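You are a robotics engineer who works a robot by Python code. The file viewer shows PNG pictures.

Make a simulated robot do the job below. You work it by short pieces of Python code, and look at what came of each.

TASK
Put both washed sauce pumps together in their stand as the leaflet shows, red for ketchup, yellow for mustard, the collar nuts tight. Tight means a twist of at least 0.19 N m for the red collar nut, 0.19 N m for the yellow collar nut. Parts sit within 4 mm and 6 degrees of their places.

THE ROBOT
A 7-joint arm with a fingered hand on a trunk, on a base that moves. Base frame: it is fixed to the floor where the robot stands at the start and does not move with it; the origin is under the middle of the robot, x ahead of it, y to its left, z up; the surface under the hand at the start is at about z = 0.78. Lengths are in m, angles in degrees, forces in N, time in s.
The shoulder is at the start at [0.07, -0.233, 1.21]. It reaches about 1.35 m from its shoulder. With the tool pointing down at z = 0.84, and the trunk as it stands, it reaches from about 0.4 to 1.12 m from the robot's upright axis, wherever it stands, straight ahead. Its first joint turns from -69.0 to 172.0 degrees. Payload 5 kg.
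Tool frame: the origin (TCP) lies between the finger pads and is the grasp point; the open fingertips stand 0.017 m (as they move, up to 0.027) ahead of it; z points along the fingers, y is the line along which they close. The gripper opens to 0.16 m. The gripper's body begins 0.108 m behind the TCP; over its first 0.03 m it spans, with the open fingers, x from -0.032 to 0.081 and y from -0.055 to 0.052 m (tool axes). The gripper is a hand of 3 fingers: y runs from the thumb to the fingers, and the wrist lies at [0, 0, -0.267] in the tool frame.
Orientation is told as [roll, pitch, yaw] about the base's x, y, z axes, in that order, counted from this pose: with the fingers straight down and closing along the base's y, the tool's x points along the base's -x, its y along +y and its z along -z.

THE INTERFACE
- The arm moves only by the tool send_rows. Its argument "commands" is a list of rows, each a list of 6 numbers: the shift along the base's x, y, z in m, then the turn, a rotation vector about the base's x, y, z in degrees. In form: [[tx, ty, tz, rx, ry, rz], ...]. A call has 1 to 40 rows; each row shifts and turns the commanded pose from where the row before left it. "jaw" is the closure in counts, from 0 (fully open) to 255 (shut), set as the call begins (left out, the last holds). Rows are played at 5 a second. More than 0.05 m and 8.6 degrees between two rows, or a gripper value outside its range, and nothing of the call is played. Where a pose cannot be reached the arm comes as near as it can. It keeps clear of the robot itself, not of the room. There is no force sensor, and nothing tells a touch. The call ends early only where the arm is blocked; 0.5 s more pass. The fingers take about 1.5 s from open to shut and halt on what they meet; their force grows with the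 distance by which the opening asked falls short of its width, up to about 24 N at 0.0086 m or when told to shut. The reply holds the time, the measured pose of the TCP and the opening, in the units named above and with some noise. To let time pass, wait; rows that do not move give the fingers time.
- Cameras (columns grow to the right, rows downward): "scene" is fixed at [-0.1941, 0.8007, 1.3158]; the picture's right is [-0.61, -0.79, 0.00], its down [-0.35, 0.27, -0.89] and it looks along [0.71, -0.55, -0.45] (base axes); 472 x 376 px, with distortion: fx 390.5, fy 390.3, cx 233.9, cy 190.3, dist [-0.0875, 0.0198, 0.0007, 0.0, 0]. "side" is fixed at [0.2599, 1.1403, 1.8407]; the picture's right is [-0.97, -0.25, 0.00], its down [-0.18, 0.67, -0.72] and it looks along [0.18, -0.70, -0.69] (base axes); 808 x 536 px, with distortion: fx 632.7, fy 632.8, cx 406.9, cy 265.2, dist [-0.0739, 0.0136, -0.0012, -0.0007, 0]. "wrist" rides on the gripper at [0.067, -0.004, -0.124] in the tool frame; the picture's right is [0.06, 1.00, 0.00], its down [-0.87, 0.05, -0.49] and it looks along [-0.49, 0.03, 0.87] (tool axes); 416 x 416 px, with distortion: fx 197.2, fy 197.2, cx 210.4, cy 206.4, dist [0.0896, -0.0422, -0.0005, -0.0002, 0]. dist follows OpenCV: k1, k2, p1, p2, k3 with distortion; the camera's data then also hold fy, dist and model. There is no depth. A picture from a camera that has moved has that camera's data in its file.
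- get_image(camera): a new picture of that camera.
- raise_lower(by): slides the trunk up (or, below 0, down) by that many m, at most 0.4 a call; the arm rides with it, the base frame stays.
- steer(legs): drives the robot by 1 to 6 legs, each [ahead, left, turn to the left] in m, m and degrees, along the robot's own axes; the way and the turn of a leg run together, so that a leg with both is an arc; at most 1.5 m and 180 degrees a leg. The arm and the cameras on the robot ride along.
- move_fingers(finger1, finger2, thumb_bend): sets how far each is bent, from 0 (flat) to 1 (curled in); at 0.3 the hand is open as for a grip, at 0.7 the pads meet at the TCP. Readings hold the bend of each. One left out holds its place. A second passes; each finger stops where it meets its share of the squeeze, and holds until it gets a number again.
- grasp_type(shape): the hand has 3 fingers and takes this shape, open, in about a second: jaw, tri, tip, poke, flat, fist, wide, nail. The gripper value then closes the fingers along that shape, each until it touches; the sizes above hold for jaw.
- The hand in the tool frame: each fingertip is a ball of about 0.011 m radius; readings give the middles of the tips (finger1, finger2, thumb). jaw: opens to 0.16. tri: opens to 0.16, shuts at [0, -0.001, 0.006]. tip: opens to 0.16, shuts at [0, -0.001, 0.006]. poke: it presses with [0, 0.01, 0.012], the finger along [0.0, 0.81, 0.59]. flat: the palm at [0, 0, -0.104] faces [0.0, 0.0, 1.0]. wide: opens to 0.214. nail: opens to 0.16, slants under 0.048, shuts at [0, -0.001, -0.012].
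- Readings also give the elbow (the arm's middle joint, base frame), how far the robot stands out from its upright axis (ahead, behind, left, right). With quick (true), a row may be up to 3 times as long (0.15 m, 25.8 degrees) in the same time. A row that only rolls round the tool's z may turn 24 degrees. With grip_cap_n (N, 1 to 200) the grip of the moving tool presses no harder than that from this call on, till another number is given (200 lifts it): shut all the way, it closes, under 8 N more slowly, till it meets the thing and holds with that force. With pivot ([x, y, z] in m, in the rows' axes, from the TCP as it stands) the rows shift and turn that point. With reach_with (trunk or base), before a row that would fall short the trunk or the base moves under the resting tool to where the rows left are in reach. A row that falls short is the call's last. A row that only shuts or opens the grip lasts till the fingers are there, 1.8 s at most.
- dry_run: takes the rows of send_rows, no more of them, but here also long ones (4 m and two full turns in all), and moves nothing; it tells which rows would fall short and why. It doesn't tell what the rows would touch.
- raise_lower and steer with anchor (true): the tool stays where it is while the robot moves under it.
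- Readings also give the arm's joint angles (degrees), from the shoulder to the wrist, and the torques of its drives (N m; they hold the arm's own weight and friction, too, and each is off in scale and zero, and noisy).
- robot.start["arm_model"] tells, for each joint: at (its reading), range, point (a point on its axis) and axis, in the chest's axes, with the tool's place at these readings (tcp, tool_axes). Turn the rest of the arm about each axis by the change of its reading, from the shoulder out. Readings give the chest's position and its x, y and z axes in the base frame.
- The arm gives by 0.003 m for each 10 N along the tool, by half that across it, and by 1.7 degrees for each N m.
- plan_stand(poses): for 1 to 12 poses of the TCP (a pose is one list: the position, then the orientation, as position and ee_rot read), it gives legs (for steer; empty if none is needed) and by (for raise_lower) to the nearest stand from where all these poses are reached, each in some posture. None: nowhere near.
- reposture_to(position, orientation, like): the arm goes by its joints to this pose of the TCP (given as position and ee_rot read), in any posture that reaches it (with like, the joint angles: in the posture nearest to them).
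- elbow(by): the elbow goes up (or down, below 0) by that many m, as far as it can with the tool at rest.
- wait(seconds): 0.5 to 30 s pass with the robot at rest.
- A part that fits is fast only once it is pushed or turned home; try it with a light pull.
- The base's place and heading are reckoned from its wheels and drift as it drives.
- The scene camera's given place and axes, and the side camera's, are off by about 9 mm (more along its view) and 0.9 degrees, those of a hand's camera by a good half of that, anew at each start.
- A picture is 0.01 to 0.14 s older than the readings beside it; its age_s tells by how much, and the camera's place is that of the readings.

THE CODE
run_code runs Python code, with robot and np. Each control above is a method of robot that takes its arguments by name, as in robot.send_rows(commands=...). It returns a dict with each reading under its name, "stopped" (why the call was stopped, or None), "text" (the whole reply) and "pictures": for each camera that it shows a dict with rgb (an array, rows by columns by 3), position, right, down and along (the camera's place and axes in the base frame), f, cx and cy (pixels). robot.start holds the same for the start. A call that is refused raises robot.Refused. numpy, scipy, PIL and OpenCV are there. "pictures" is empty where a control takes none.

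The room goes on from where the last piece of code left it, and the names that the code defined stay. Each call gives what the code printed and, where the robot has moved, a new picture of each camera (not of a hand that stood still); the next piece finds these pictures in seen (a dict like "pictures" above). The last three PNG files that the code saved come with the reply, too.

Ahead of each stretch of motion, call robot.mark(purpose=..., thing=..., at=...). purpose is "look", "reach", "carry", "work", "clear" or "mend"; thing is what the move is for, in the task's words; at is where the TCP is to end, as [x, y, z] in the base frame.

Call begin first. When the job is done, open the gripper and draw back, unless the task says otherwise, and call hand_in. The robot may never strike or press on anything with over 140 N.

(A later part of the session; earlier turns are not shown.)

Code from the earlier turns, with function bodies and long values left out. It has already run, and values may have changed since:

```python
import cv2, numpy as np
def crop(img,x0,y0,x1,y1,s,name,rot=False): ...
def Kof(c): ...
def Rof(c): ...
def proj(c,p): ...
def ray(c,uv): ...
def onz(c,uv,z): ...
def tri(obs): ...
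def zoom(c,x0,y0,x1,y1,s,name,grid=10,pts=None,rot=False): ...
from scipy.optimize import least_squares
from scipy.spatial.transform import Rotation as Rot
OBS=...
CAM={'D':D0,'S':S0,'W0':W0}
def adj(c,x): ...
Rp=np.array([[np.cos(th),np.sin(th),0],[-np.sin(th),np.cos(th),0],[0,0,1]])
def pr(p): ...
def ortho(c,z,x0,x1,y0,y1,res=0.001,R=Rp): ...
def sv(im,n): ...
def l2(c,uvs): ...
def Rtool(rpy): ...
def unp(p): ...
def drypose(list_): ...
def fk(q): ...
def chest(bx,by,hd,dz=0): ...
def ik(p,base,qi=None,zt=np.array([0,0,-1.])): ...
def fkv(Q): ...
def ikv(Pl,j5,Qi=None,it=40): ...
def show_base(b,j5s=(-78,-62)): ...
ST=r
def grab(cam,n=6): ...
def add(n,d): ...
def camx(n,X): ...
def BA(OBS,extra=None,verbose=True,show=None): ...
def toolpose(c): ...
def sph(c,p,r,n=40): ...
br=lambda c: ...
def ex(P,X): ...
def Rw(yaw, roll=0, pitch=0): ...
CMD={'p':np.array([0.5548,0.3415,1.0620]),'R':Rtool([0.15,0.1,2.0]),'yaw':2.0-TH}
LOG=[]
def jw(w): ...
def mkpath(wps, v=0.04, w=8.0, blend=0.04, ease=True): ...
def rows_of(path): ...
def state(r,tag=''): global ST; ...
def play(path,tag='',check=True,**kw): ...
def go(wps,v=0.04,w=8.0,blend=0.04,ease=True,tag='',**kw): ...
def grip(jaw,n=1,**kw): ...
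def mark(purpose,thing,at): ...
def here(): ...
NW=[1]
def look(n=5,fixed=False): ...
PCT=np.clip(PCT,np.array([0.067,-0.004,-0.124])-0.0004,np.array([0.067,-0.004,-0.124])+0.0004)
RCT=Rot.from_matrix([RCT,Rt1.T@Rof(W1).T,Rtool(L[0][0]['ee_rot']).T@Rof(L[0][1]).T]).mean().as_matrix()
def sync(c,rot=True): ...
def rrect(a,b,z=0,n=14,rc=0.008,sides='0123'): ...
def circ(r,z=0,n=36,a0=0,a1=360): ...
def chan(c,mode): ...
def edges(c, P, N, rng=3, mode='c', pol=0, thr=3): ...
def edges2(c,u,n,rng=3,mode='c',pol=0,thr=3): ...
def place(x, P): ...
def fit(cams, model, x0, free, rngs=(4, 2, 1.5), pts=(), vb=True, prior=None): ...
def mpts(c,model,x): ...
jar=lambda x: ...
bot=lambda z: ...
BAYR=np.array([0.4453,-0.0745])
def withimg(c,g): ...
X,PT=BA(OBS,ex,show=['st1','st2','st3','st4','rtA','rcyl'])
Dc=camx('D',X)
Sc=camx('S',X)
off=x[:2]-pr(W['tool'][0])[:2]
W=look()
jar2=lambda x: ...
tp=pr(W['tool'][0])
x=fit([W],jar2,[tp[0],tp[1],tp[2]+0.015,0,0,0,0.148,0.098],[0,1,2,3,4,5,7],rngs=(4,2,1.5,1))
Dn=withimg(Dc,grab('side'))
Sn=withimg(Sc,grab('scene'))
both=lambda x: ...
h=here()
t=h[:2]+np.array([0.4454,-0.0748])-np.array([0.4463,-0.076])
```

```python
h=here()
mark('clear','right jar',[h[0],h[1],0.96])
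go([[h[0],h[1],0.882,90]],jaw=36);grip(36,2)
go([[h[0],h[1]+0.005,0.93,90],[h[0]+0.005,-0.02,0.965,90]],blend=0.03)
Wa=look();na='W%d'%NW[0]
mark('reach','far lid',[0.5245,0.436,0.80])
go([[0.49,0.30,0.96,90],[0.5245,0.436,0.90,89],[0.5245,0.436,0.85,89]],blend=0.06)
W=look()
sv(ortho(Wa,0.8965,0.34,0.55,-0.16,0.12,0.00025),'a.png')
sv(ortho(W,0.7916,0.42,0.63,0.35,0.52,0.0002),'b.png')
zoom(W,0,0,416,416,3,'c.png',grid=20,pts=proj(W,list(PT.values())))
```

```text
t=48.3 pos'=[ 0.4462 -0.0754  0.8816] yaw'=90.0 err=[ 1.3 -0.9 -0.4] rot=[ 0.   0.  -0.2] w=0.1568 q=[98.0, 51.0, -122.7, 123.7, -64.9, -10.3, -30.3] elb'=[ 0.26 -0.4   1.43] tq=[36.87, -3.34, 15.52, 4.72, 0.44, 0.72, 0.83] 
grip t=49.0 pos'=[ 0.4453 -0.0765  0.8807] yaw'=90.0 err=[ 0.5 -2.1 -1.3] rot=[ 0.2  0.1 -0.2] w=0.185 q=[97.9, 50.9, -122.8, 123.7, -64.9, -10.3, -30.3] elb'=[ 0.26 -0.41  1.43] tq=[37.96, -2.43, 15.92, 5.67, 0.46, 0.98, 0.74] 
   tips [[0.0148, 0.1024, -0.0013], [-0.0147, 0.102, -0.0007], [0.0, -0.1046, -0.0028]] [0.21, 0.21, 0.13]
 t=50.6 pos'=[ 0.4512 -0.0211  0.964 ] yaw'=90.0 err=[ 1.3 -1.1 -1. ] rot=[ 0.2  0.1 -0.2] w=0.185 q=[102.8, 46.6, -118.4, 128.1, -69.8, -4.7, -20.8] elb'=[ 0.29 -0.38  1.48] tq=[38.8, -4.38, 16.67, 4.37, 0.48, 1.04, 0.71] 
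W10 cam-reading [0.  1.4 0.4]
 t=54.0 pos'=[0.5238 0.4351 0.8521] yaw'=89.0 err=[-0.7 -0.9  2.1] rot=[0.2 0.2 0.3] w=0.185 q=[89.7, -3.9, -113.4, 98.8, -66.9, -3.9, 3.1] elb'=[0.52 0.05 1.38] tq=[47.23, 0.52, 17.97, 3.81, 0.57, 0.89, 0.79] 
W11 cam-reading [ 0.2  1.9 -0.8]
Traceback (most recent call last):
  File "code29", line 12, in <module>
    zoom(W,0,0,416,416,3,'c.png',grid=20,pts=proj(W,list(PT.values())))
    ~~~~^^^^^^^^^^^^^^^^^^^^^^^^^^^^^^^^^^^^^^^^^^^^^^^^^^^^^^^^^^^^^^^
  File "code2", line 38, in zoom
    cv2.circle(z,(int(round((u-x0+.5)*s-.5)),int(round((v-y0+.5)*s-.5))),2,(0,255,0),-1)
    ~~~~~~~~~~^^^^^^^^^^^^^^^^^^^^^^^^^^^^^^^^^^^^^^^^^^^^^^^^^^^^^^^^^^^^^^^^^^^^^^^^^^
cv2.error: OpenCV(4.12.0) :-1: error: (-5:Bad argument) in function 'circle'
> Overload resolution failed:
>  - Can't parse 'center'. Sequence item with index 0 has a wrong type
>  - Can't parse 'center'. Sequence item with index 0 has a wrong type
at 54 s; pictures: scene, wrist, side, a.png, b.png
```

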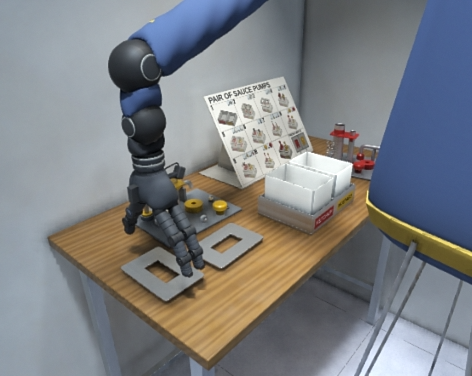

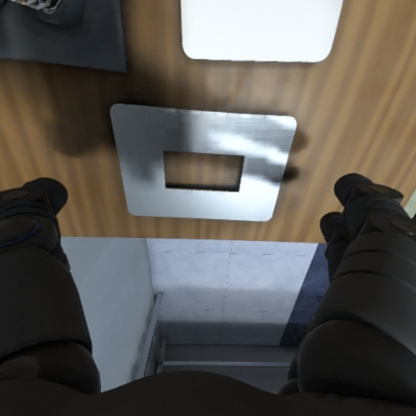

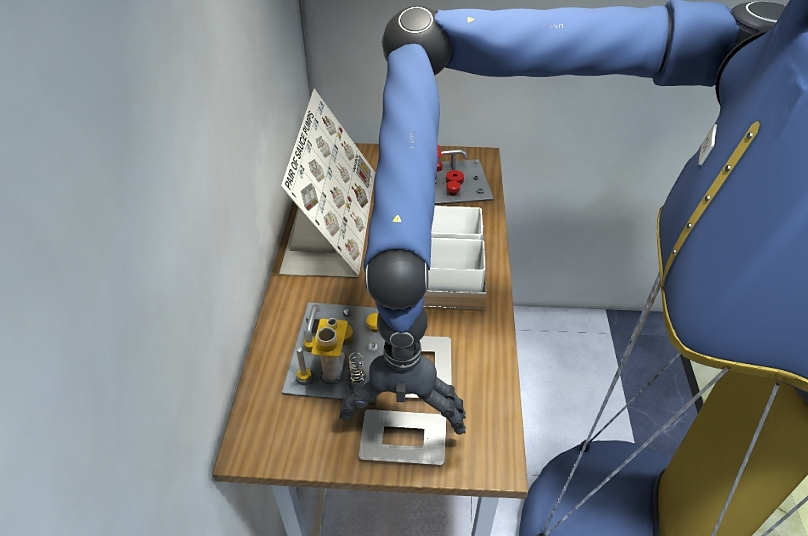

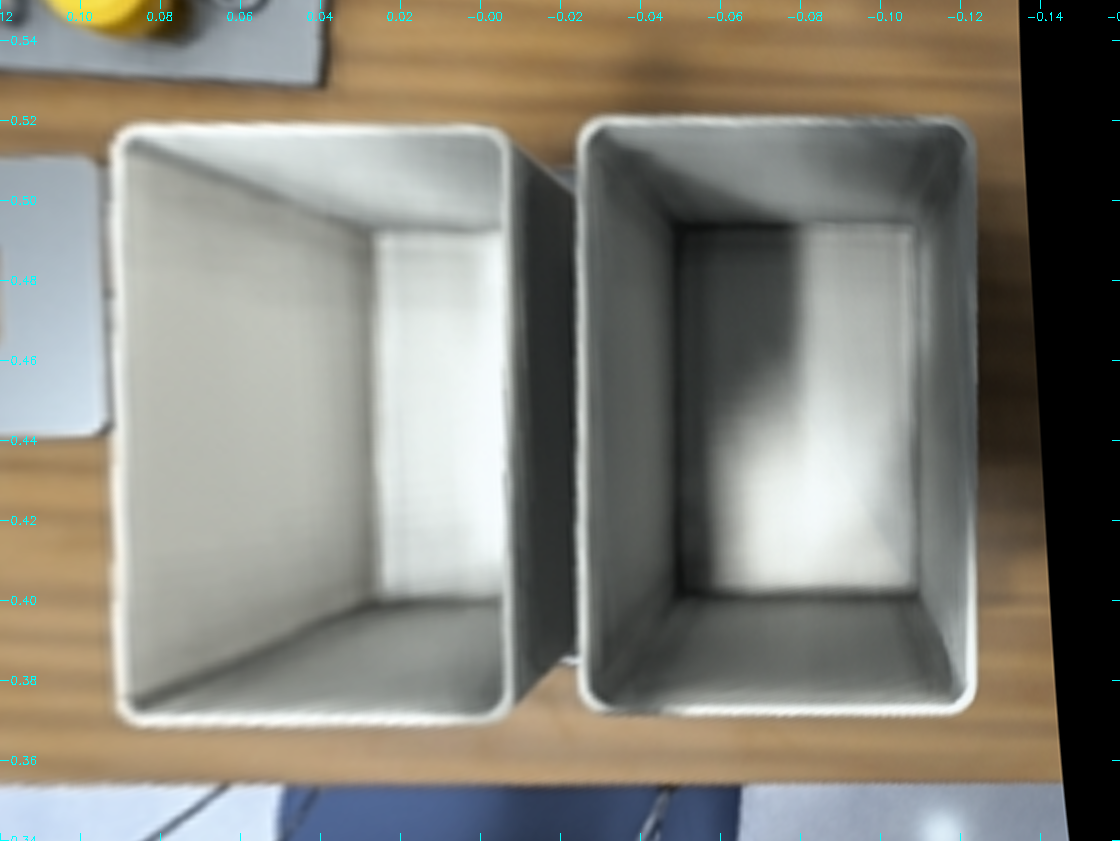

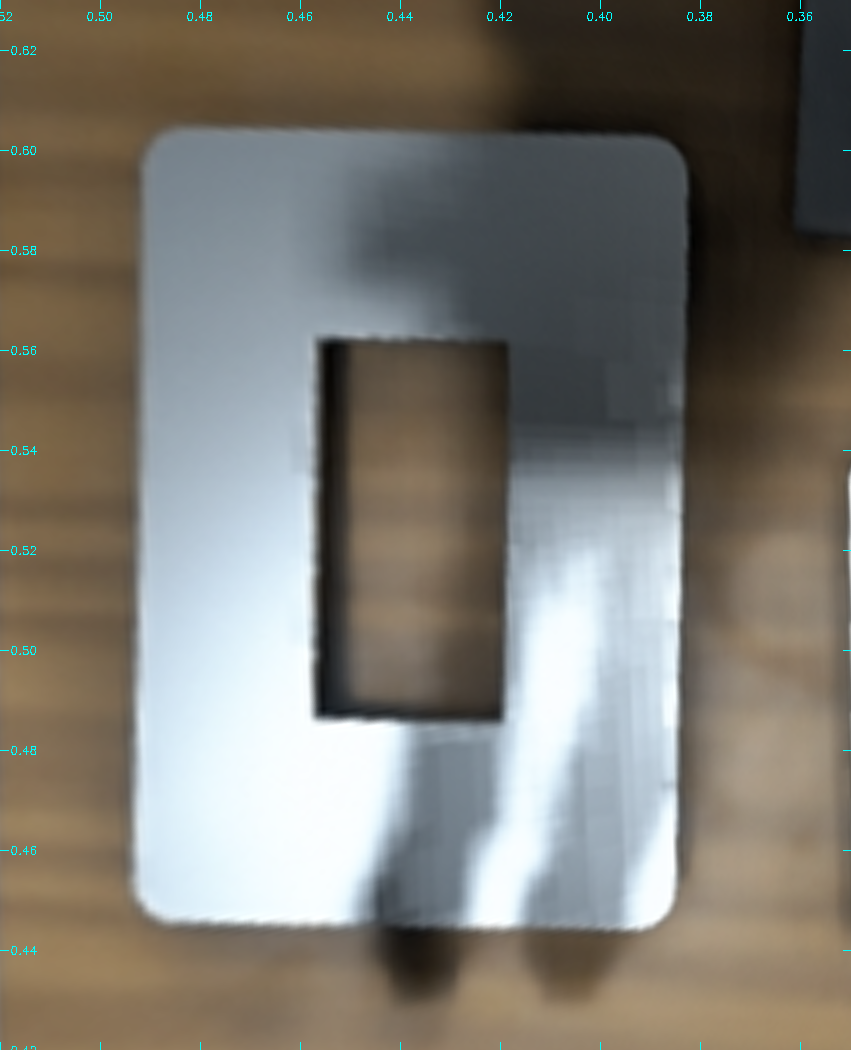

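```python
_zoom=zoom
def zoom(c,x0,y0,x1,y1,s,name,grid=10,pts=None,rot=False):
    if pts is not None: pts=np.array(pts);pts=pts[(np.abs(pts)<2000).all(1)]
    return _zoom(c,x0,y0,x1,y1,s,name,grid,pts,rot)
lid=lambda x:[(*rrect(0.16,0.108,rc=0.012),'c',0),(*rrect(0.076,0.038,rc=0.003,n=8),'c',0)]
SL=np.array([[.038,-.019,0],[-.038,-.019,0],[-.038,.019,0],[.038,.019,0]])
x=fit([W],lid,[0.5245,0.4383,0.7916,-1,0,0],[0,1,2,3],rngs=(2,1.5,1))
add('W11',dict(zip(['l2a','l2b','l2c','l2d'],map(tuple,proj(W,place(x,SL)[0])))))
W1c=camx('W1',X)
x1=fit([W1c],lid,[0.5243,0.4352,0.7916,-1,0,0],[0,1,2,3],rngs=(2,1.5,1))
add('W1',dict(zip(['l2a','l2b','l2c','l2d'],map(tuple,proj(W1c,place(x1,SL)[0])))))
x1=fit([W1c],lid,[0.4895,0.268,0.7916,91,0,0],[0,1,2,3],rngs=(2,1.5,1))
add('W1',dict(zip(['l1d','l1a','l1b','l1c'],map(tuple,proj(W1c,place(x1,SL)[0])))))
zoom(W,0,0,200,140,6,'a.png',pts=proj(W,list(PT.values())))
zoom(Wa,0,150,416,400,3,'b.png',pts=proj(Wa,list(PT.values())))
```

```text
fit [ 0.5243  0.438   0.7909 -1.0321  0.      0.    ] med 0.25 n 86 in 85
fit [ 0.5247  0.4359  0.7897 -0.9399  0.      0.    ] med 0.14 n 72 in 72
fit [ 0.4899  0.2682  0.79   91.2354  0.      0.    ] med 0.25 n 73 in 72
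at 54 s; pictures: a.png, b.png
```

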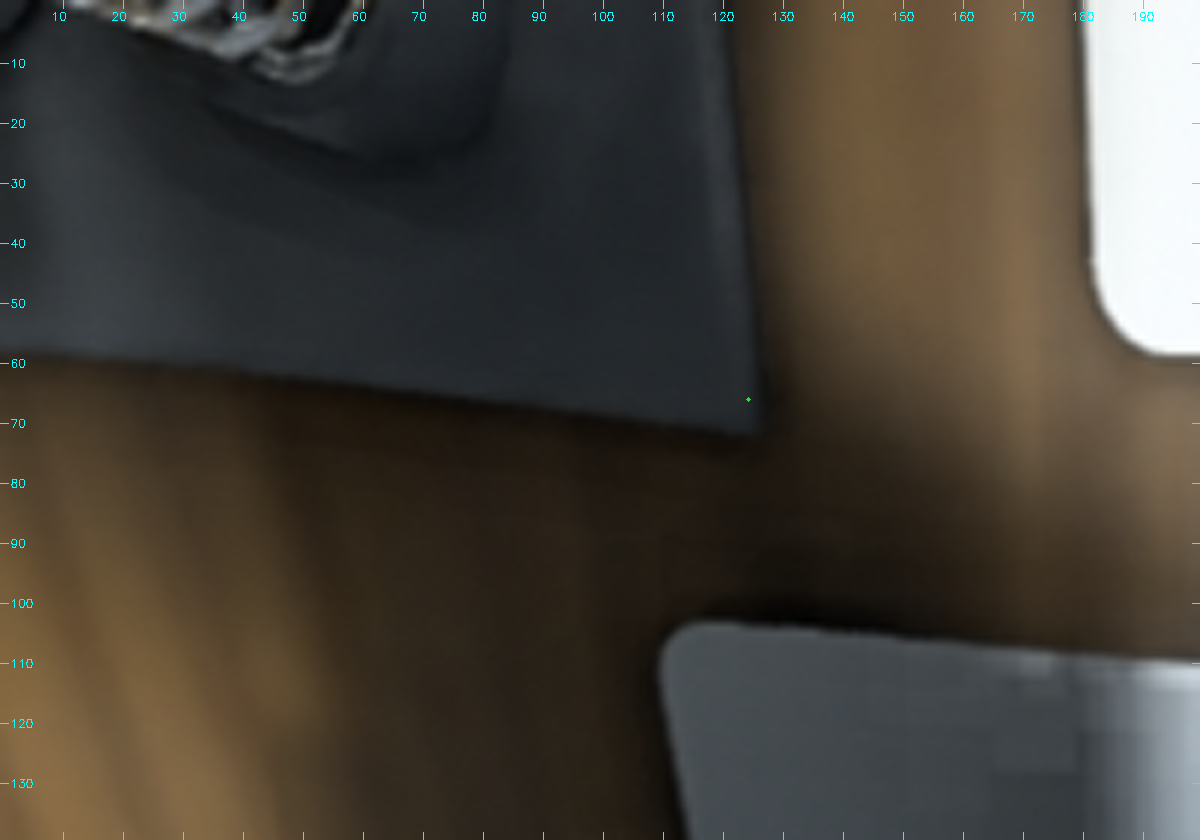

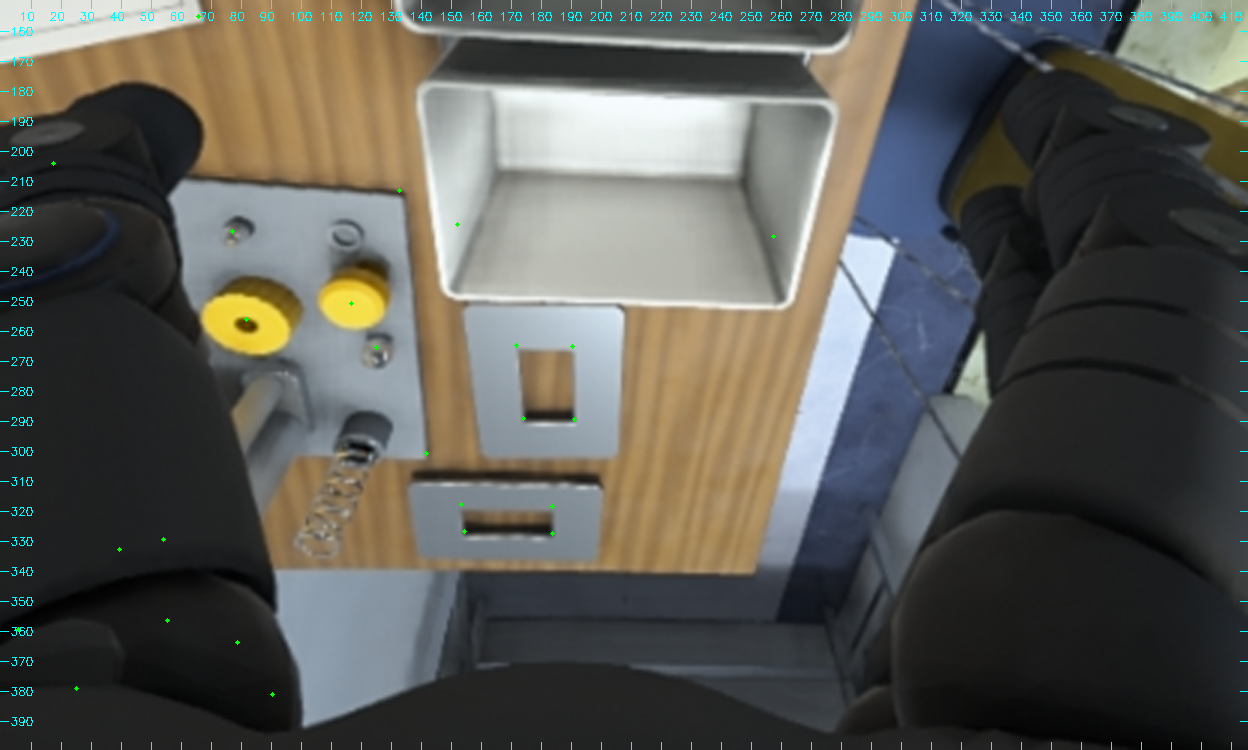

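```python
add('W11',{'ytB':(126.5,71.3)})
add('W10',{'ytA':(134.3,214.5),'ytB':(142,302.3),'ynut':(81.8,257.7),'l1a':(172.7,266),'l1b':(191,266.5),'l1c':(191.2,290.7),'l1d':(174.3,290.2),'l2a':(153.5,319.6),'l2b':(183.7,320.2),'lf1':(66.5,156.5)})
X,PT=BA(OBS,ex,show=['st1','st2','st3','st4','ytA','ytB','l1a','l1c','l2a','l2c','ynut'])
Dc=camx('D',X);Sc=camx('S',X);W=camx('W11',X);Wa=camx('W10',X)
xl=fit([W],lid,[0.5245,0.4383,0.7916,-1,0,0],[0,1,2,3],rngs=(2,1.5,1))
jarb=lambda x:[(*rrect(0.15,0.1,sides='012'),'c',0),(*rrect(0.145,0.095,sides='3'),'c',0)]
JL=fit([Wa],jarb,[0.444,0.0415,0.8965,0,0,0],[0,1,2,3],rngs=(1.5,1.5,1))
JR=fit([Wa],jar,[0.446,-0.075,0.8965,0,0,0],[0,1,2,3],rngs=(1.5,1.5,1))
zoom(Wa,100,0,330,270,4,'a.png',pts=np.vstack([mpts(Wa,jarb,JL),mpts(Wa,jar,JR)]))
Dn=withimg(Dc,grab('side'));Sn=withimg(Sc,grab('scene'))
zoom(Sn,250,140,365,240,9,'b.png',pts=np.vstack([mpts(Sn,jar,JL),mpts(Sn,jar,JR)]))
```

```text
cost 41.766659642785775
[[ 0.89 -6.41 -5.6   0.11  0.06  0.22]
 [-2.37  4.4  -6.69  0.09  0.57 -0.51]
 [ 6.07  1.11 -2.71  0.51 -0.15 -0.36]] [-0.0011  0.0024 -0.0024]
sd HE [0.6  0.51 0.67 0.08 0.09 0.07]
ytA [0.5744 0.1111 0.7859] D(0.0, 0.4) S(0.2, -0.3) W0(-0.2, -0.5) W1(-0.0, 0.2) W7(0.2, 0.6) W10(-0.6, 0.1)
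ytB [0.5857 0.3592 0.7862] D(-0.2, 0.5) S(-0.3, 0.1) W1(-0.0, -0.4) W9(0.3, -0.1) W11(-0.2, -0.2) W10(0.0, -0.1)
st1 [0.5276 0.0979 0.8363] D(-0.0, 0.1) S(0.1, -0.1)
st2 [0.3612 0.0965 0.8363] D(0.2, 0.6) S(-0.2, -0.4) W4(-0.1, -0.0)
st3 [ 0.3617 -0.132   0.8362] D(-0.3, -0.4) S(-0.1, -0.1) W4(0.1, -0.1)
st4 [ 0.5267 -0.1323  0.8363] D(0.6, -0.1) S(0.0, -0.0) W0(0.1, -0.2) W6(-0.1, 0.4) W7(0.3, 0.1)
l1a [0.5089 0.2314 0.7919] D(0.2, 0.2) S(0.2, -0.1) W9(0.3, 0.3) W1(-0.1, 0.2) W10(-0.3, 0.0)
l1c [0.4689 0.3069 0.7919] D(-0.8, -0.4) S(0.3, 0.3) W4(0.1, -0.0) W9(-0.0, -0.1) W1(0.2, -0.2) W10(-0.1, -0.1)
l2a [0.5615 0.4169 0.792 ] D(0.2, -0.2) S(-0.1, -0.1) W9(0.2, -0.1) W11(-0.0, 0.1) W1(0.1, 0.2) W10(0.0, -0.2)
l2c [0.4863 0.456  0.7921] D(-0.2, 0.3) S(0.3, 0.3) W11(0.1, -0.1) W1(-0.0, 0.2)
ynut [0.6725 0.1986 0.8063] S(0.2, 0.2) W0(0.2, 0.0) W1(0.0, -0.1) W4(-0.1, 0.1) W9(-0.5, -0.0) W10(0.3, -0.1)
fit [ 0.5239  0.4371  0.7915 -1.0126  0.      0.    ] med 0.26 n 88 in 86
fit [0.4436 0.0408 0.8972 0.0845 0.     0.    ] med 0.14 n 48 in 48
fit [ 0.4458 -0.0751  0.8971  0.0245  0.      0.    ] med 0.12 n 54 in 52
at 54 s; pictures: a.png, b.png
```

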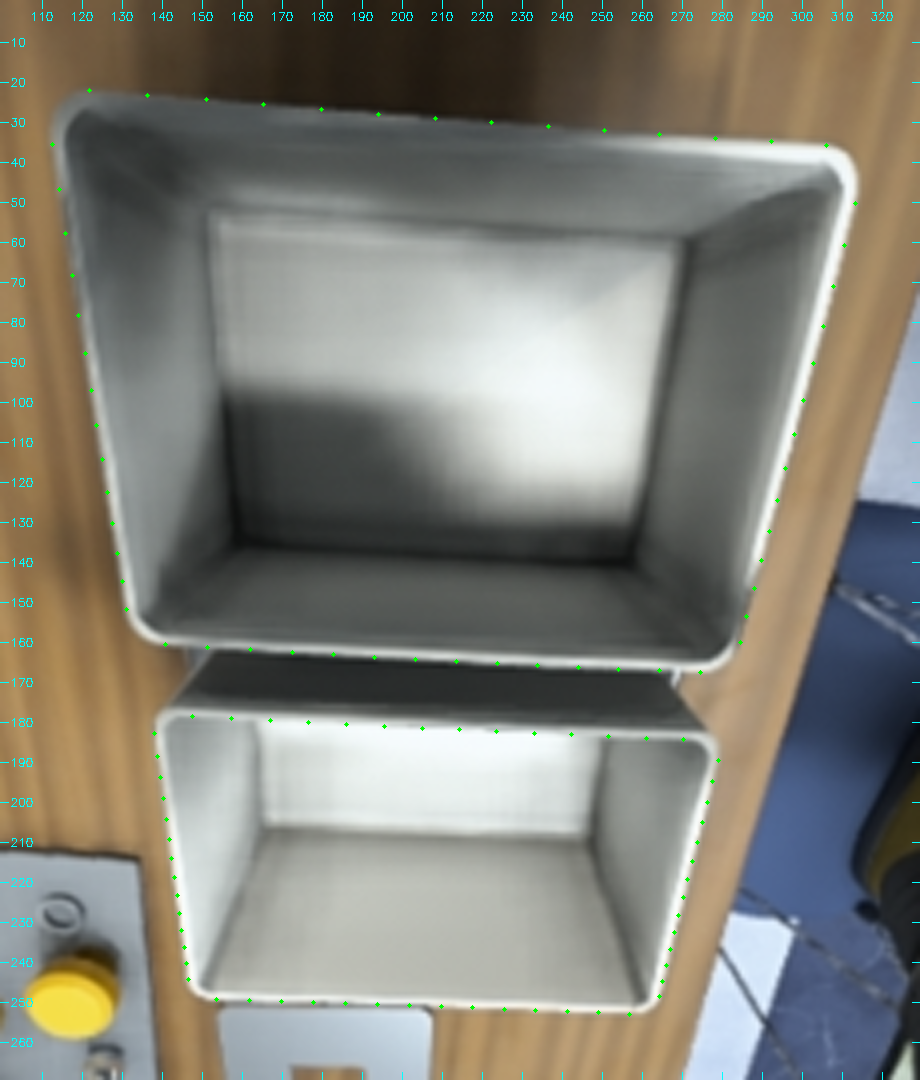

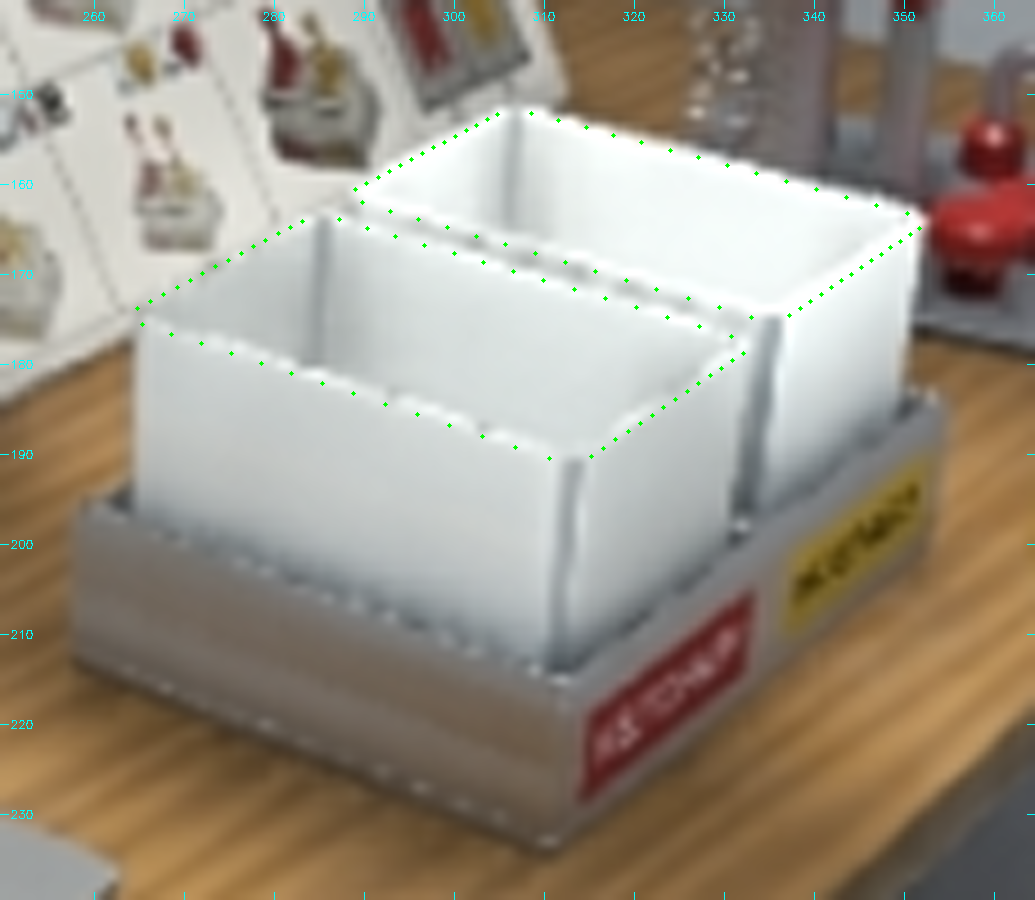

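```python
def line(ax,val,a,b,sg,n=20):
    P=np.zeros((n,3));P[:,ax]=val;P[:,1-ax]=np.linspace(a,b,n);N=np.zeros((n,3));N[:,ax]=sg;return P,N
def multi(items,x0,free,rngs=(3,2,1.5)):
    x=np.array(x0,float)
    for rng in rngs:
        E=[]
        for c,f in items:
            P,N=f(x);Pw,R=place(x,P);E.append(edges(c,Pw,N@R.T,rng))
        def res(y,sep=False):
            z=x.copy();z[free]=y
            r=[((proj(c,place(z,f(z)[0])[0])-e)*n).sum(1)[ok] for (c,f),(e,n,ok) in zip(items,E)]
            return r if sep else np.concatenate(r)
        s=least_squares(res,x[free],loss='cauchy',f_scale=0.7,x_scale='jac');x[free]=s.x
    print(np.round(x,4),[(len(r),round(float(np.median(r)),2)) for r in res(s.x,True)]);return x
c=lambda n:camx(n,X)
multi([(c('W2'),lambda x:line(1,x[6],0.6,0.66,1)),(c('W11'),lambda x:line(1,x[6],0.41,0.64,1)),(c('W10'),lambda x:line(1,x[6],0.31,0.6,1)),(c('W1'),lambda x:line(1,x[6],0.5,0.62,1)),
 (c('W10'),lambda x:line(0,x[7],-0.1,0.1,-1)),(c('W4'),lambda x:line(0,x[7],0.17,0.22,-1)),(c('W9'),lambda x:line(0,x[7],0.2,0.5,-1)),(c('W2'),lambda x:line(0,x[8],0.29,0.36,1)),(c('W1'),lambda x:line(0,x[8],0.05,0.3,1)),(c('W7'),lambda x:line(0,x[8],-0.55,-0.45,1)),(c('W4'),lambda x:line(0,x[8],0.05,0.25,1))],[0,0,0.783,0,0,0,0.534,0.297,0.868],[2,3,6,7,8])
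```

```text
[ 0.      0.      0.7803 -0.0044  0.      0.      0.5308  0.2958  0.8685] [(18, 0.01), (20, -0.17), (20, -0.31), (20, 0.19), (20, 0.42), (20, -0.4), (20, 0.75), (19, -0.14), (18, -0.07), (19, 0.38), (19, 0.19)]
at 54 s; pictures: none, as the robot has not moved
```

```python
sync(W)
go([[0.524,0.4368,0.83,89],[0.524,0.4368,0.7975,89]],v=0.018,blend=0.01)
r=grip(255,grip_cap_n=15)
mark('carry','far lid',[JR[0],JR[1],0.907])
go([[0.524,0.4368,0.83,89]],v=0.012)
W=look()
```

```text
t=55.3 pos'=[0.5256 0.4365 0.7956] yaw'=89.0 err=[ 1.6 -0.3 -1.9] rot=[-0.1 -0.1 -0.2] w=0.185 q=[85.2, -5.1, -116.7, 94.4, -64.4, -7.0, 0.8] elb'=[0.51 0.06 1.35] tq=[47.38, -0.44, 18.62, 4.8, 0.49, 0.91, 0.82] 
grip t=57.0 pos'=[0.5261 0.4363 0.7961] yaw'=89.0 err=[ 2.1 -0.5 -1.4] rot=[-0.1  0.  -0.2] w=0.1559 q=[85.2, -5.1, -116.7, 94.5, -64.4, -7.0, 0.8] elb'=[0.51 0.06 1.35] tq=[45.38, -0.51, 17.55, 5.02, 0.41, 1.03, 0.87] 
   tips [[0.0158, 0.0876, 0.0063], [-0.0153, 0.0877, 0.0065], [0.0003, -0.0896, 0.0055]] [0.31, 0.31, 0.31]
 t=58.5 pos'=[0.5265 0.4359 0.8282] yaw'=89.0 err=[ 2.5 -0.9 -1.8] rot=[-0.1 -0.1 -0.2] w=0.1569 q=[87.2, -4.6, -114.8, 96.5, -66.2, -5.8, 2.2] elb'=[0.51 0.05 1.37] tq=[47.72, -0.5, 18.73, 4.02, 0.35, 0.98, 0.7] 
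W12 cam-reading [-0.1  1.4  0.7]
at 59 s; pictures: scene, wrist, side
```

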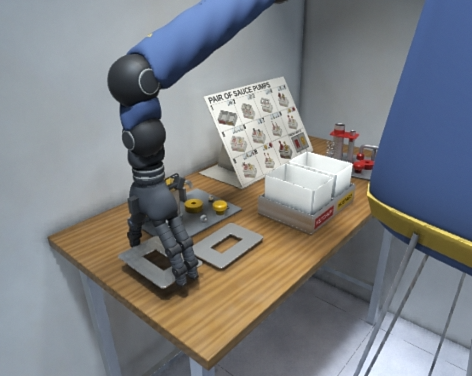

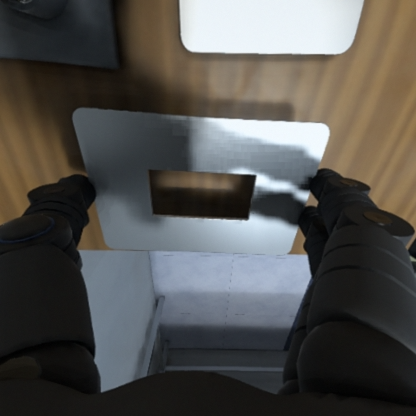

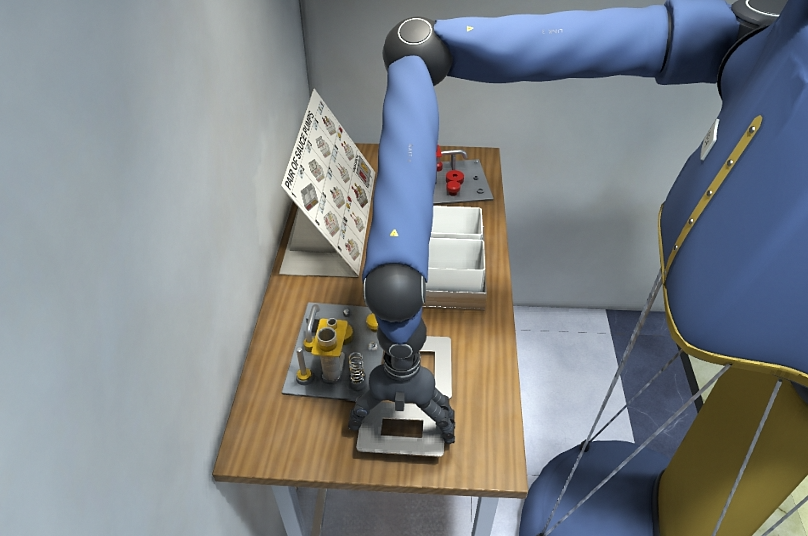

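```python
# undo the syncs: offsets of position and turn
SY=['W2','W4','W6','W7','W9','W11'];tot=np.zeros(3);Rtot=np.eye(3);UN={}
for i in range(2,13):
    n='W%d'%i;c_=CAM[n];UN[n]=(c_['cmd'][0]-tot,Rtot.T@c_['cmd'][1])
    if n in SY:
        tot=tot+c_['tool'][0]-c_['cmd'][0]
        if n!='W6':
            Rtot=Rot.from_matrix([c_['cmd'][1],c_['tool'][1]]).mean().as_matrix()@c_['cmd'][1].T@Rtot
E=np.array([np.r_[(CAM[n]['tool'][0]-UN[n][0])@Rp.T*1000,Rp@Rot.from_matrix(CAM[n]['tool'][1]@UN[n][1].T).as_rotvec(degrees=True)] for n in UN if n!='W5'])
print(E.round(2));print(E.mean(0).round(2),E.std(0).round(2),tot@Rp.T*1000,Rp@Rot.from_matrix(Rtot).as_rotvec(degrees=True))
offp=E.mean(0)[:3]@Rp/1000;offR=Rot.from_rotvec(E.mean(0)[3:]@Rp,degrees=True).as_matrix()
def setpose(c,p,R):
    c['position']=p+R@PCT;c['right'],c['down'],c['along']=(R@RCT).T
for wp,wr in ((0,0),(1,0),(0,1),(1,1),(.5,.5)):
    for n in UN:
        c_=CAM[n];setpose(c_,wp*(UN[n][0]+offp)+(1-wp)*c_['tool'][0],Rot.from_matrix([offR@UN[n][1],c_['tool'][1]]).mean([wr+1e-9,1-wr+1e-9]).as_matrix())
    print(wp,wr);BA(OBS,ex,show=[])
```

```text
[[-2.29  1.83  2.49 -0.16 -0.17  0.14]
 [-0.69  1.61  1.96 -0.3  -0.23  0.23]
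 [-0.71  2.4   1.45 -0.03  0.02  0.28]
 [-1.22  3.96  1.39  0.03  0.05  0.  ]
 [-1.17  2.22  1.9  -0.06 -0.07 -0.04]
 [-0.91  1.73  2.22 -0.01 -0.07 -0.14]
 [-2.55  3.13  2.3  -0.02 -0.01 -0.13]
 [-1.19  2.77  1.49  0.08  0.09 -0.19]
 [-3.15  3.16  4.01  0.14  0.19  0.27]
 [-0.67  3.    2.59 -0.08 -0.02 -0.12]]
[-1.45  2.58  2.18 -0.04 -0.02  0.03] [0.84 0.72 0.74 0.12 0.11 0.17] [-3.1491101   3.15890704  4.01447161] [0.05054056 0.07652168 0.11767172]
0 0
cost 41.76665964025011
[[ 0.89 -6.41 -5.6   0.11  0.06  0.22]
 [-2.37  4.4  -6.69  0.09  0.57 -0.51]
 [ 6.07  1.11 -2.71  0.51 -0.15 -0.36]] [-0.0011  0.0024 -0.0024]
sd HE [0.6  0.51 0.67 0.08 0.09 0.07]
1 0
cost 46.895409132199845
[[ 0.89 -5.47 -6.21  0.08  0.06  0.13]
 [-3.38  5.1  -6.99  0.06  0.53 -0.55]
 [ 6.84  1.72 -2.15  0.45 -0.03 -0.38]] [-0.0012  0.0018 -0.0019]
sd HE [0.6  0.52 0.68 0.08 0.1  0.07]
0 1
cost 43.87041989148004
[[ 0.86 -5.59 -5.16  0.07  0.05  0.21]
 [-2.71  4.87 -6.36  0.05  0.54 -0.5 ]
 [ 6.19  1.06 -2.88  0.51 -0.11 -0.35]] [-0.001   0.0022 -0.0022]
sd HE [0.6  0.51 0.68 0.08 0.1  0.08]
1 1
cost 49.82899579627767
[[ 0.79 -4.66 -5.79  0.04  0.05  0.12]
 [-3.74  5.51 -6.69  0.03  0.5  -0.54]
 [ 6.94  1.68 -2.34  0.45  0.01 -0.37]] [-0.0011  0.0016 -0.0018]
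sd HE [0.61 0.52 0.68 0.08 0.1  0.08]
0.5 0.5
cost 42.86364343530258
[[ 0.85 -5.54 -5.67  0.07  0.05  0.17]
 [-3.06  4.97 -6.67  0.06  0.53 -0.53]
 [ 6.52  1.39 -2.52  0.48 -0.07 -0.36]] [-0.0011  0.002  -0.0021]
sd HE [0.6  0.51 0.67 0.08 0.1  0.07]
at 59 s; pictures: none, as the robot has not moved
```

```python
for n in UN:
    c_=CAM[n];wp=0 if n=='W5' else 0.4
    c_['tool']=(wp*(UN[n][0]+offp)+(1-wp)*c_['tool'][0],Rot.from_matrix([offR@UN[n][1],c_['tool'][1]]).mean([wp+1e-9,1-wp]).as_matrix());setpose(c_,*c_['tool'])
CMD['p']=CMD['p']-tot+offp;CMD['R']=offR@Rtot.T@CMD['R'];LOG.clear()
X,PT=BA(OBS,ex,show=[]);Dc=camx('D',X);Sc=camx('S',X)
def look(n=5,wp=0.4):
    NW[0]+=1;name='W%d'%NW[0];c=grab('wrist',n)
    pc,Rc=toolpose(c);pm=np.array(ST['position']);Rm=Rtool(ST['ee_rot'])
    pb=wp*CMD['p']+(1-wp)*(pc+pm)/2;Rb=Rot.from_matrix([Rc,Rm,CMD['R']]).mean([(1-wp)/2,(1-wp)/2,wp+1e-9]).as_matrix()
    c['raw']=(pc,Rc);c['tool']=(pb,Rb);c['cmd']=(CMD['p'].copy(),CMD['R'].copy());c['tips']=np.array(ST['fingertips']);c['name']=name
    setpose(c,pb,Rb);CAM[name]=c;print(name,'tool',pr(pb),'cam-cmd',((pc-CMD['p'])@Rp.T*1000).round(1))
    return camx(name,X)
def fixed():
    global Dn,Sn
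    Dn=withimg(Dc,grab('side',4));Sn=withimg(Sc,grab('scene',4))
W=camx('W12',X);tp=pr(W['tool'][0])
xl=fit([W],lid,[0.524,0.4368,0.823,-1,0,0],[0,1,2,3,4,5],rngs=(4,2,1.5,1));print(tp)
Wa=camx('W10',X)
JL=fit([Wa],jarb,JL,[0,1,2,3],rngs=(1.5,1));JR=fit([Wa],jar,JR,[0,1,2,3],rngs=(1.5,1))
LO=xl[:3]-tp;print(LO)
t=JR[:2]-LO[:2];yw=89-xl[3]
go([[0.50,0.43,0.92,89],[0.46,0.25,0.955,89.5],[t[0],t[1]+0.02,0.955,yw],[*t,0.930,yw]],blend=0.05)
W=look()
xl=fit([W],lid,[*(pr(W['tool'][0])+LO),0,xl[4],xl[5]],[0,1,2,3,4,5],rngs=(3,2,1.5,1))
zoom(W,40,60,380,380,3,'a.png',pts=np.vstack([mpts(W,lid,xl),mpts(W,jar,JL),mpts(W,jar,JR)]))
```

```text
cost 42.16464109601563
[[ 0.86 -5.71 -5.66  0.08  0.05  0.18]
 [-2.92  4.86 -6.67  0.06  0.54 -0.52]
 [ 6.43  1.33 -2.56  0.48 -0.09 -0.36]] [-0.0011  0.0021 -0.0021]
sd HE [0.6  0.51 0.67 0.08 0.1  0.07]
fit [ 0.5255  0.4366  0.8223 -1.3826  2.2724 -0.7771] med 0.26 n 75 in 71
[0.5262 0.4365 0.8284]
fit [0.4433 0.0407 0.8974 0.1334 0.     0.    ] med 0.14 n 48 in 47
fit [ 0.4457 -0.0751  0.8973  0.0713  0.      0.    ] med 0.13 n 54 in 52
[-7.08146389e-04  8.54265006e-05 -6.13772890e-03]
 t=62.4 pos'=[ 0.4451 -0.0768  0.9296] yaw'=90.4 err=[-1.4 -1.6 -0.4] rot=[ 0.2  -0.3   0.22] w=0.1569 q=[101.3, 51.8, -121.8, 125.9, -67.2, -7.8, -29.5] elb'=[ 0.25 -0.41  1.46] tq=[38.73, -4.39, 16.3, 5.29, 0.36, 0.87, 0.73] 
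W13 tool [ 0.4457 -0.0756  0.9296] cam-cmd [-1.   0.1 -0.8]
fit [ 0.4451 -0.0755  0.9229  0.3723  2.1935 -0.4178] med 0.27 n 76 in 68
at 62 s; pictures: scene, wrist, side, a.png
```

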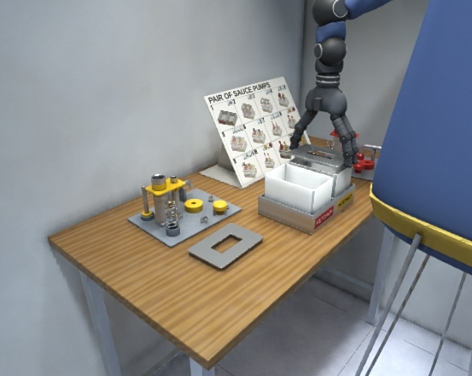

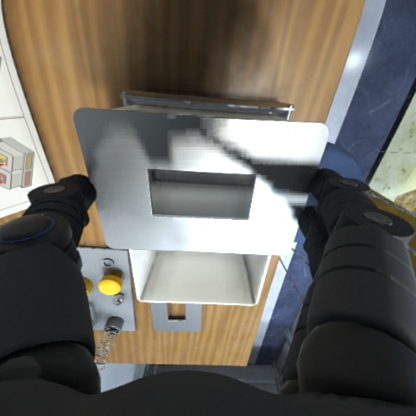

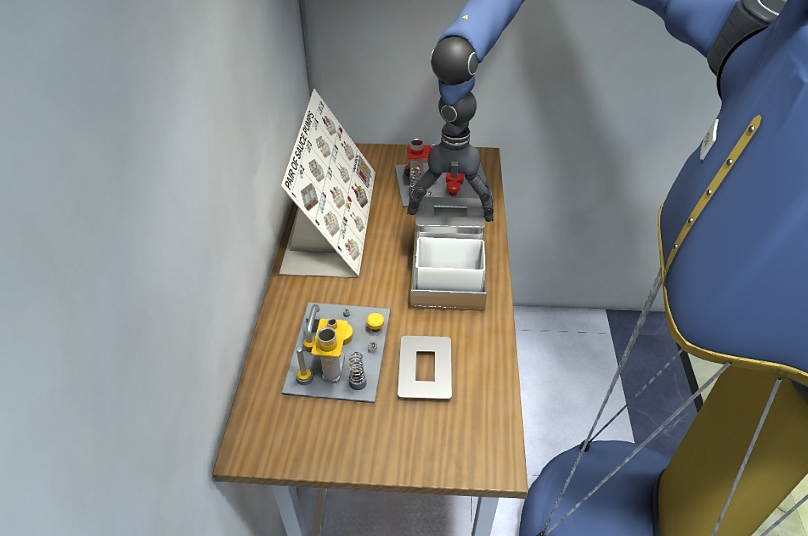

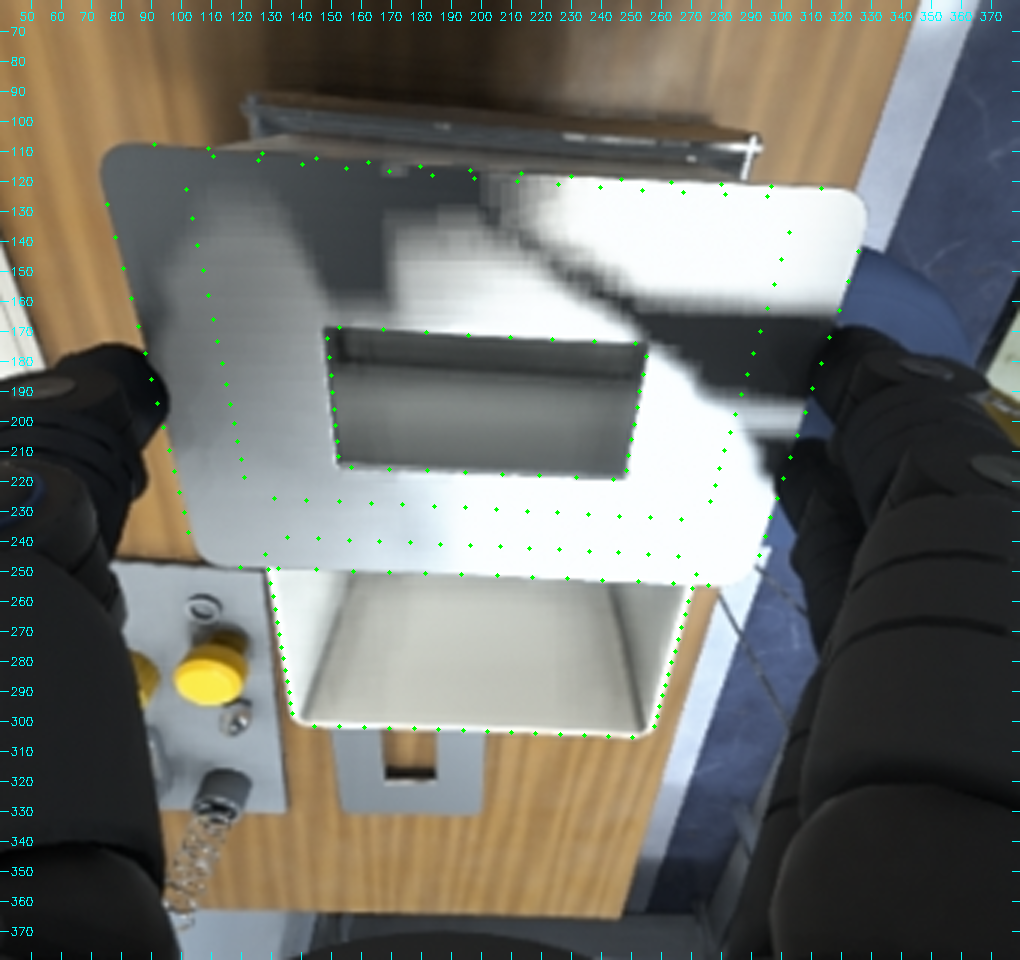

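```python
h=here();t=h[:2]+[0.0004,0.0004]
go([[*t,0.9065,h[3]-0.25]],v=0.005)
W=look()
xl=fit([W],lid,[*(pr(W['tool'][0])+LO),0,1,0],[0,1,2,3,4,5],rngs=(4,2,1.5,1))
zoom(W,40,60,380,380,3,'a.png',pts=np.vstack([mpts(W,lid,xl),mpts(W,jar,JL)]))
```

```text
t=64.0 pos'=[ 0.4465 -0.0758  0.9072] yaw'=90.1 err=[-0.4 -1.1  0.7] rot=[ 0.1  -0.4  -0.13] w=0.1569 q=[99.2, 51.2, -122.6, 124.5, -65.5, -9.7, -29.9] elb'=[ 0.25 -0.41  1.45] tq=[37.7, -3.13, 16.26, 5.85, 0.63, 1.08, 0.75] 
W14 tool [ 0.4469 -0.0749  0.9067] cam-cmd [0.7 0.5 0.1]
fit [ 0.4462 -0.075   0.9007 -0.0277  0.5353 -0.2862] med 0.23 n 78 in 67
at 64 s; pictures: scene, wrist, side, a.png
```

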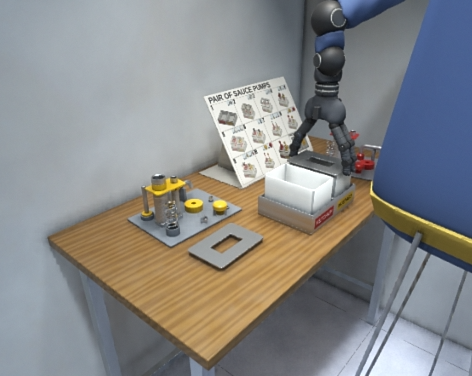

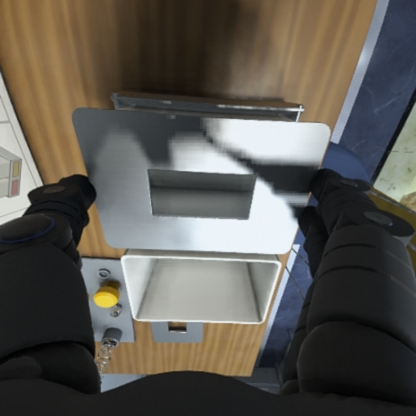

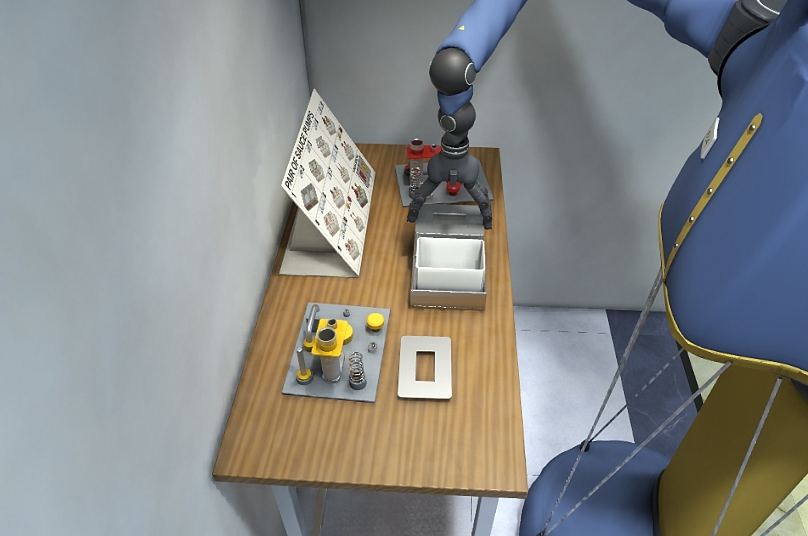

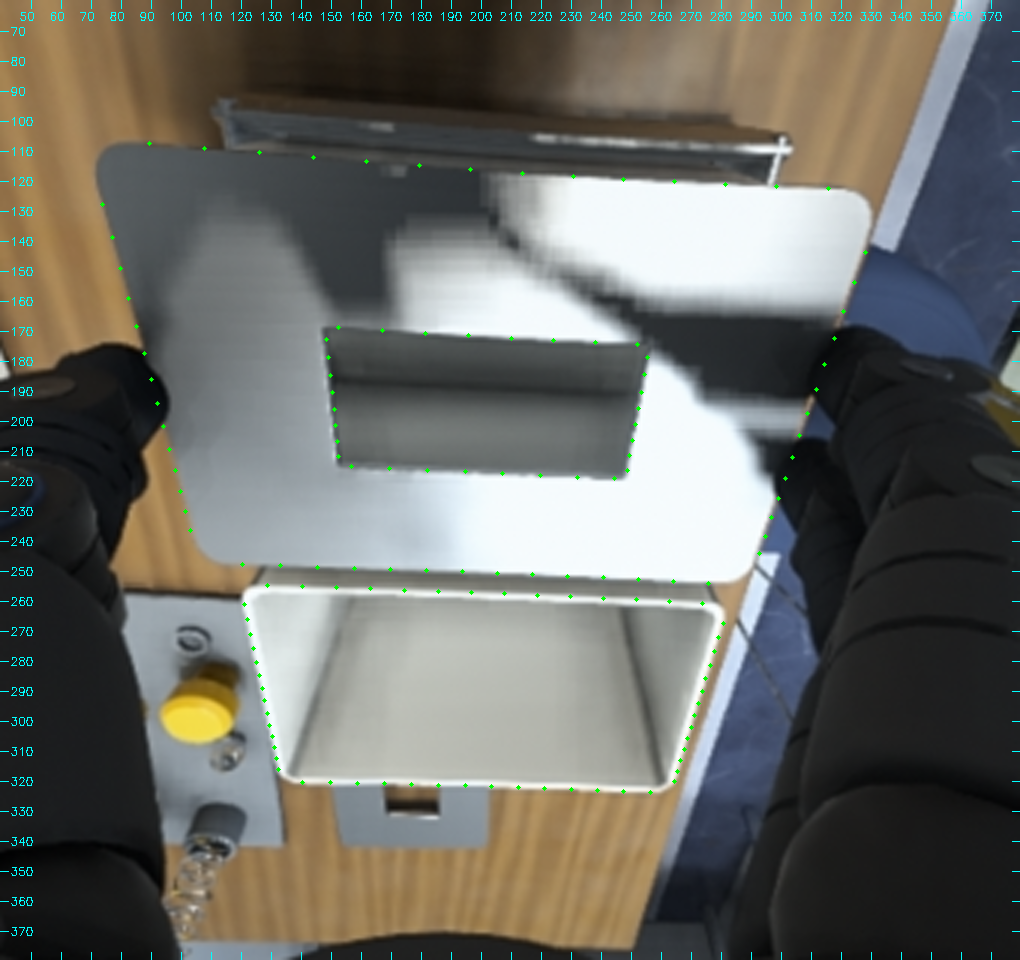

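```python
h=here()
mark('clear','far lid',[h[0],h[1],0.95])
grip(36)
mark('reach','near lid',[0.4893,0.269,0.797])
go([[h[0],h[1],0.955,92],[0.47,0.19,0.96,160],[0.4893,0.269,0.91,181.2],[0.4893,0.269,0.85,181.2]],blend=0.04)
W=look()
xl=fit([W],lid,[0.4893,0.269,0.7915,91.2,0,0],[0,1,2,3],rngs=(4,2,1.5,1))
zoom(W,0,0,416,416,3,'a.png',grid=20,pts=np.vstack([mpts(W,lid,xl),proj(W,list(PT.values()))]))
```

```text
grip t=65.5 pos'=[ 0.4461 -0.0748  0.9061] yaw'=90.1 err=[-0.8 -0.  -0.4] rot=[ 0.1  -0.3  -0.13] w=0.1817 q=[99.1, 51.2, -122.6, 124.4, -65.5, -9.6, -30.0] elb'=[ 0.25 -0.41  1.45] tq=[37.71, -2.85, 15.96, 5.72, 0.35, 0.93, 0.82] 
   tips [[0.0143, 0.1021, -0.0013], [-0.0159, 0.1015, -0.001], [0.001, -0.1043, -0.0017]] [0.21, 0.22, 0.14]
 t=69.3 pos'=[0.491  0.2692 0.8491] yaw'=181.2 err=[ 1.7  0.2 -0.9] rot=[ 0.1  0.2 -0. ] w=0.1817 q=[92.7, 11.3, -119.7, 113.5, -62.0, -8.8, -91.3] elb'=[ 0.49 -0.1   1.42] tq=[46.69, 1.99, 16.89, 5.2, 0.48, 0.83, 0.75] 
W15 tool [0.4895 0.2695 0.8496] cam-cmd [-0.9  1.4 -0.6]
fit [ 0.4894  0.2687  0.7908 91.3452  0.      0.    ] med 0.31 n 87 in 80
at 69 s; pictures: scene, wrist, side, a.png
```

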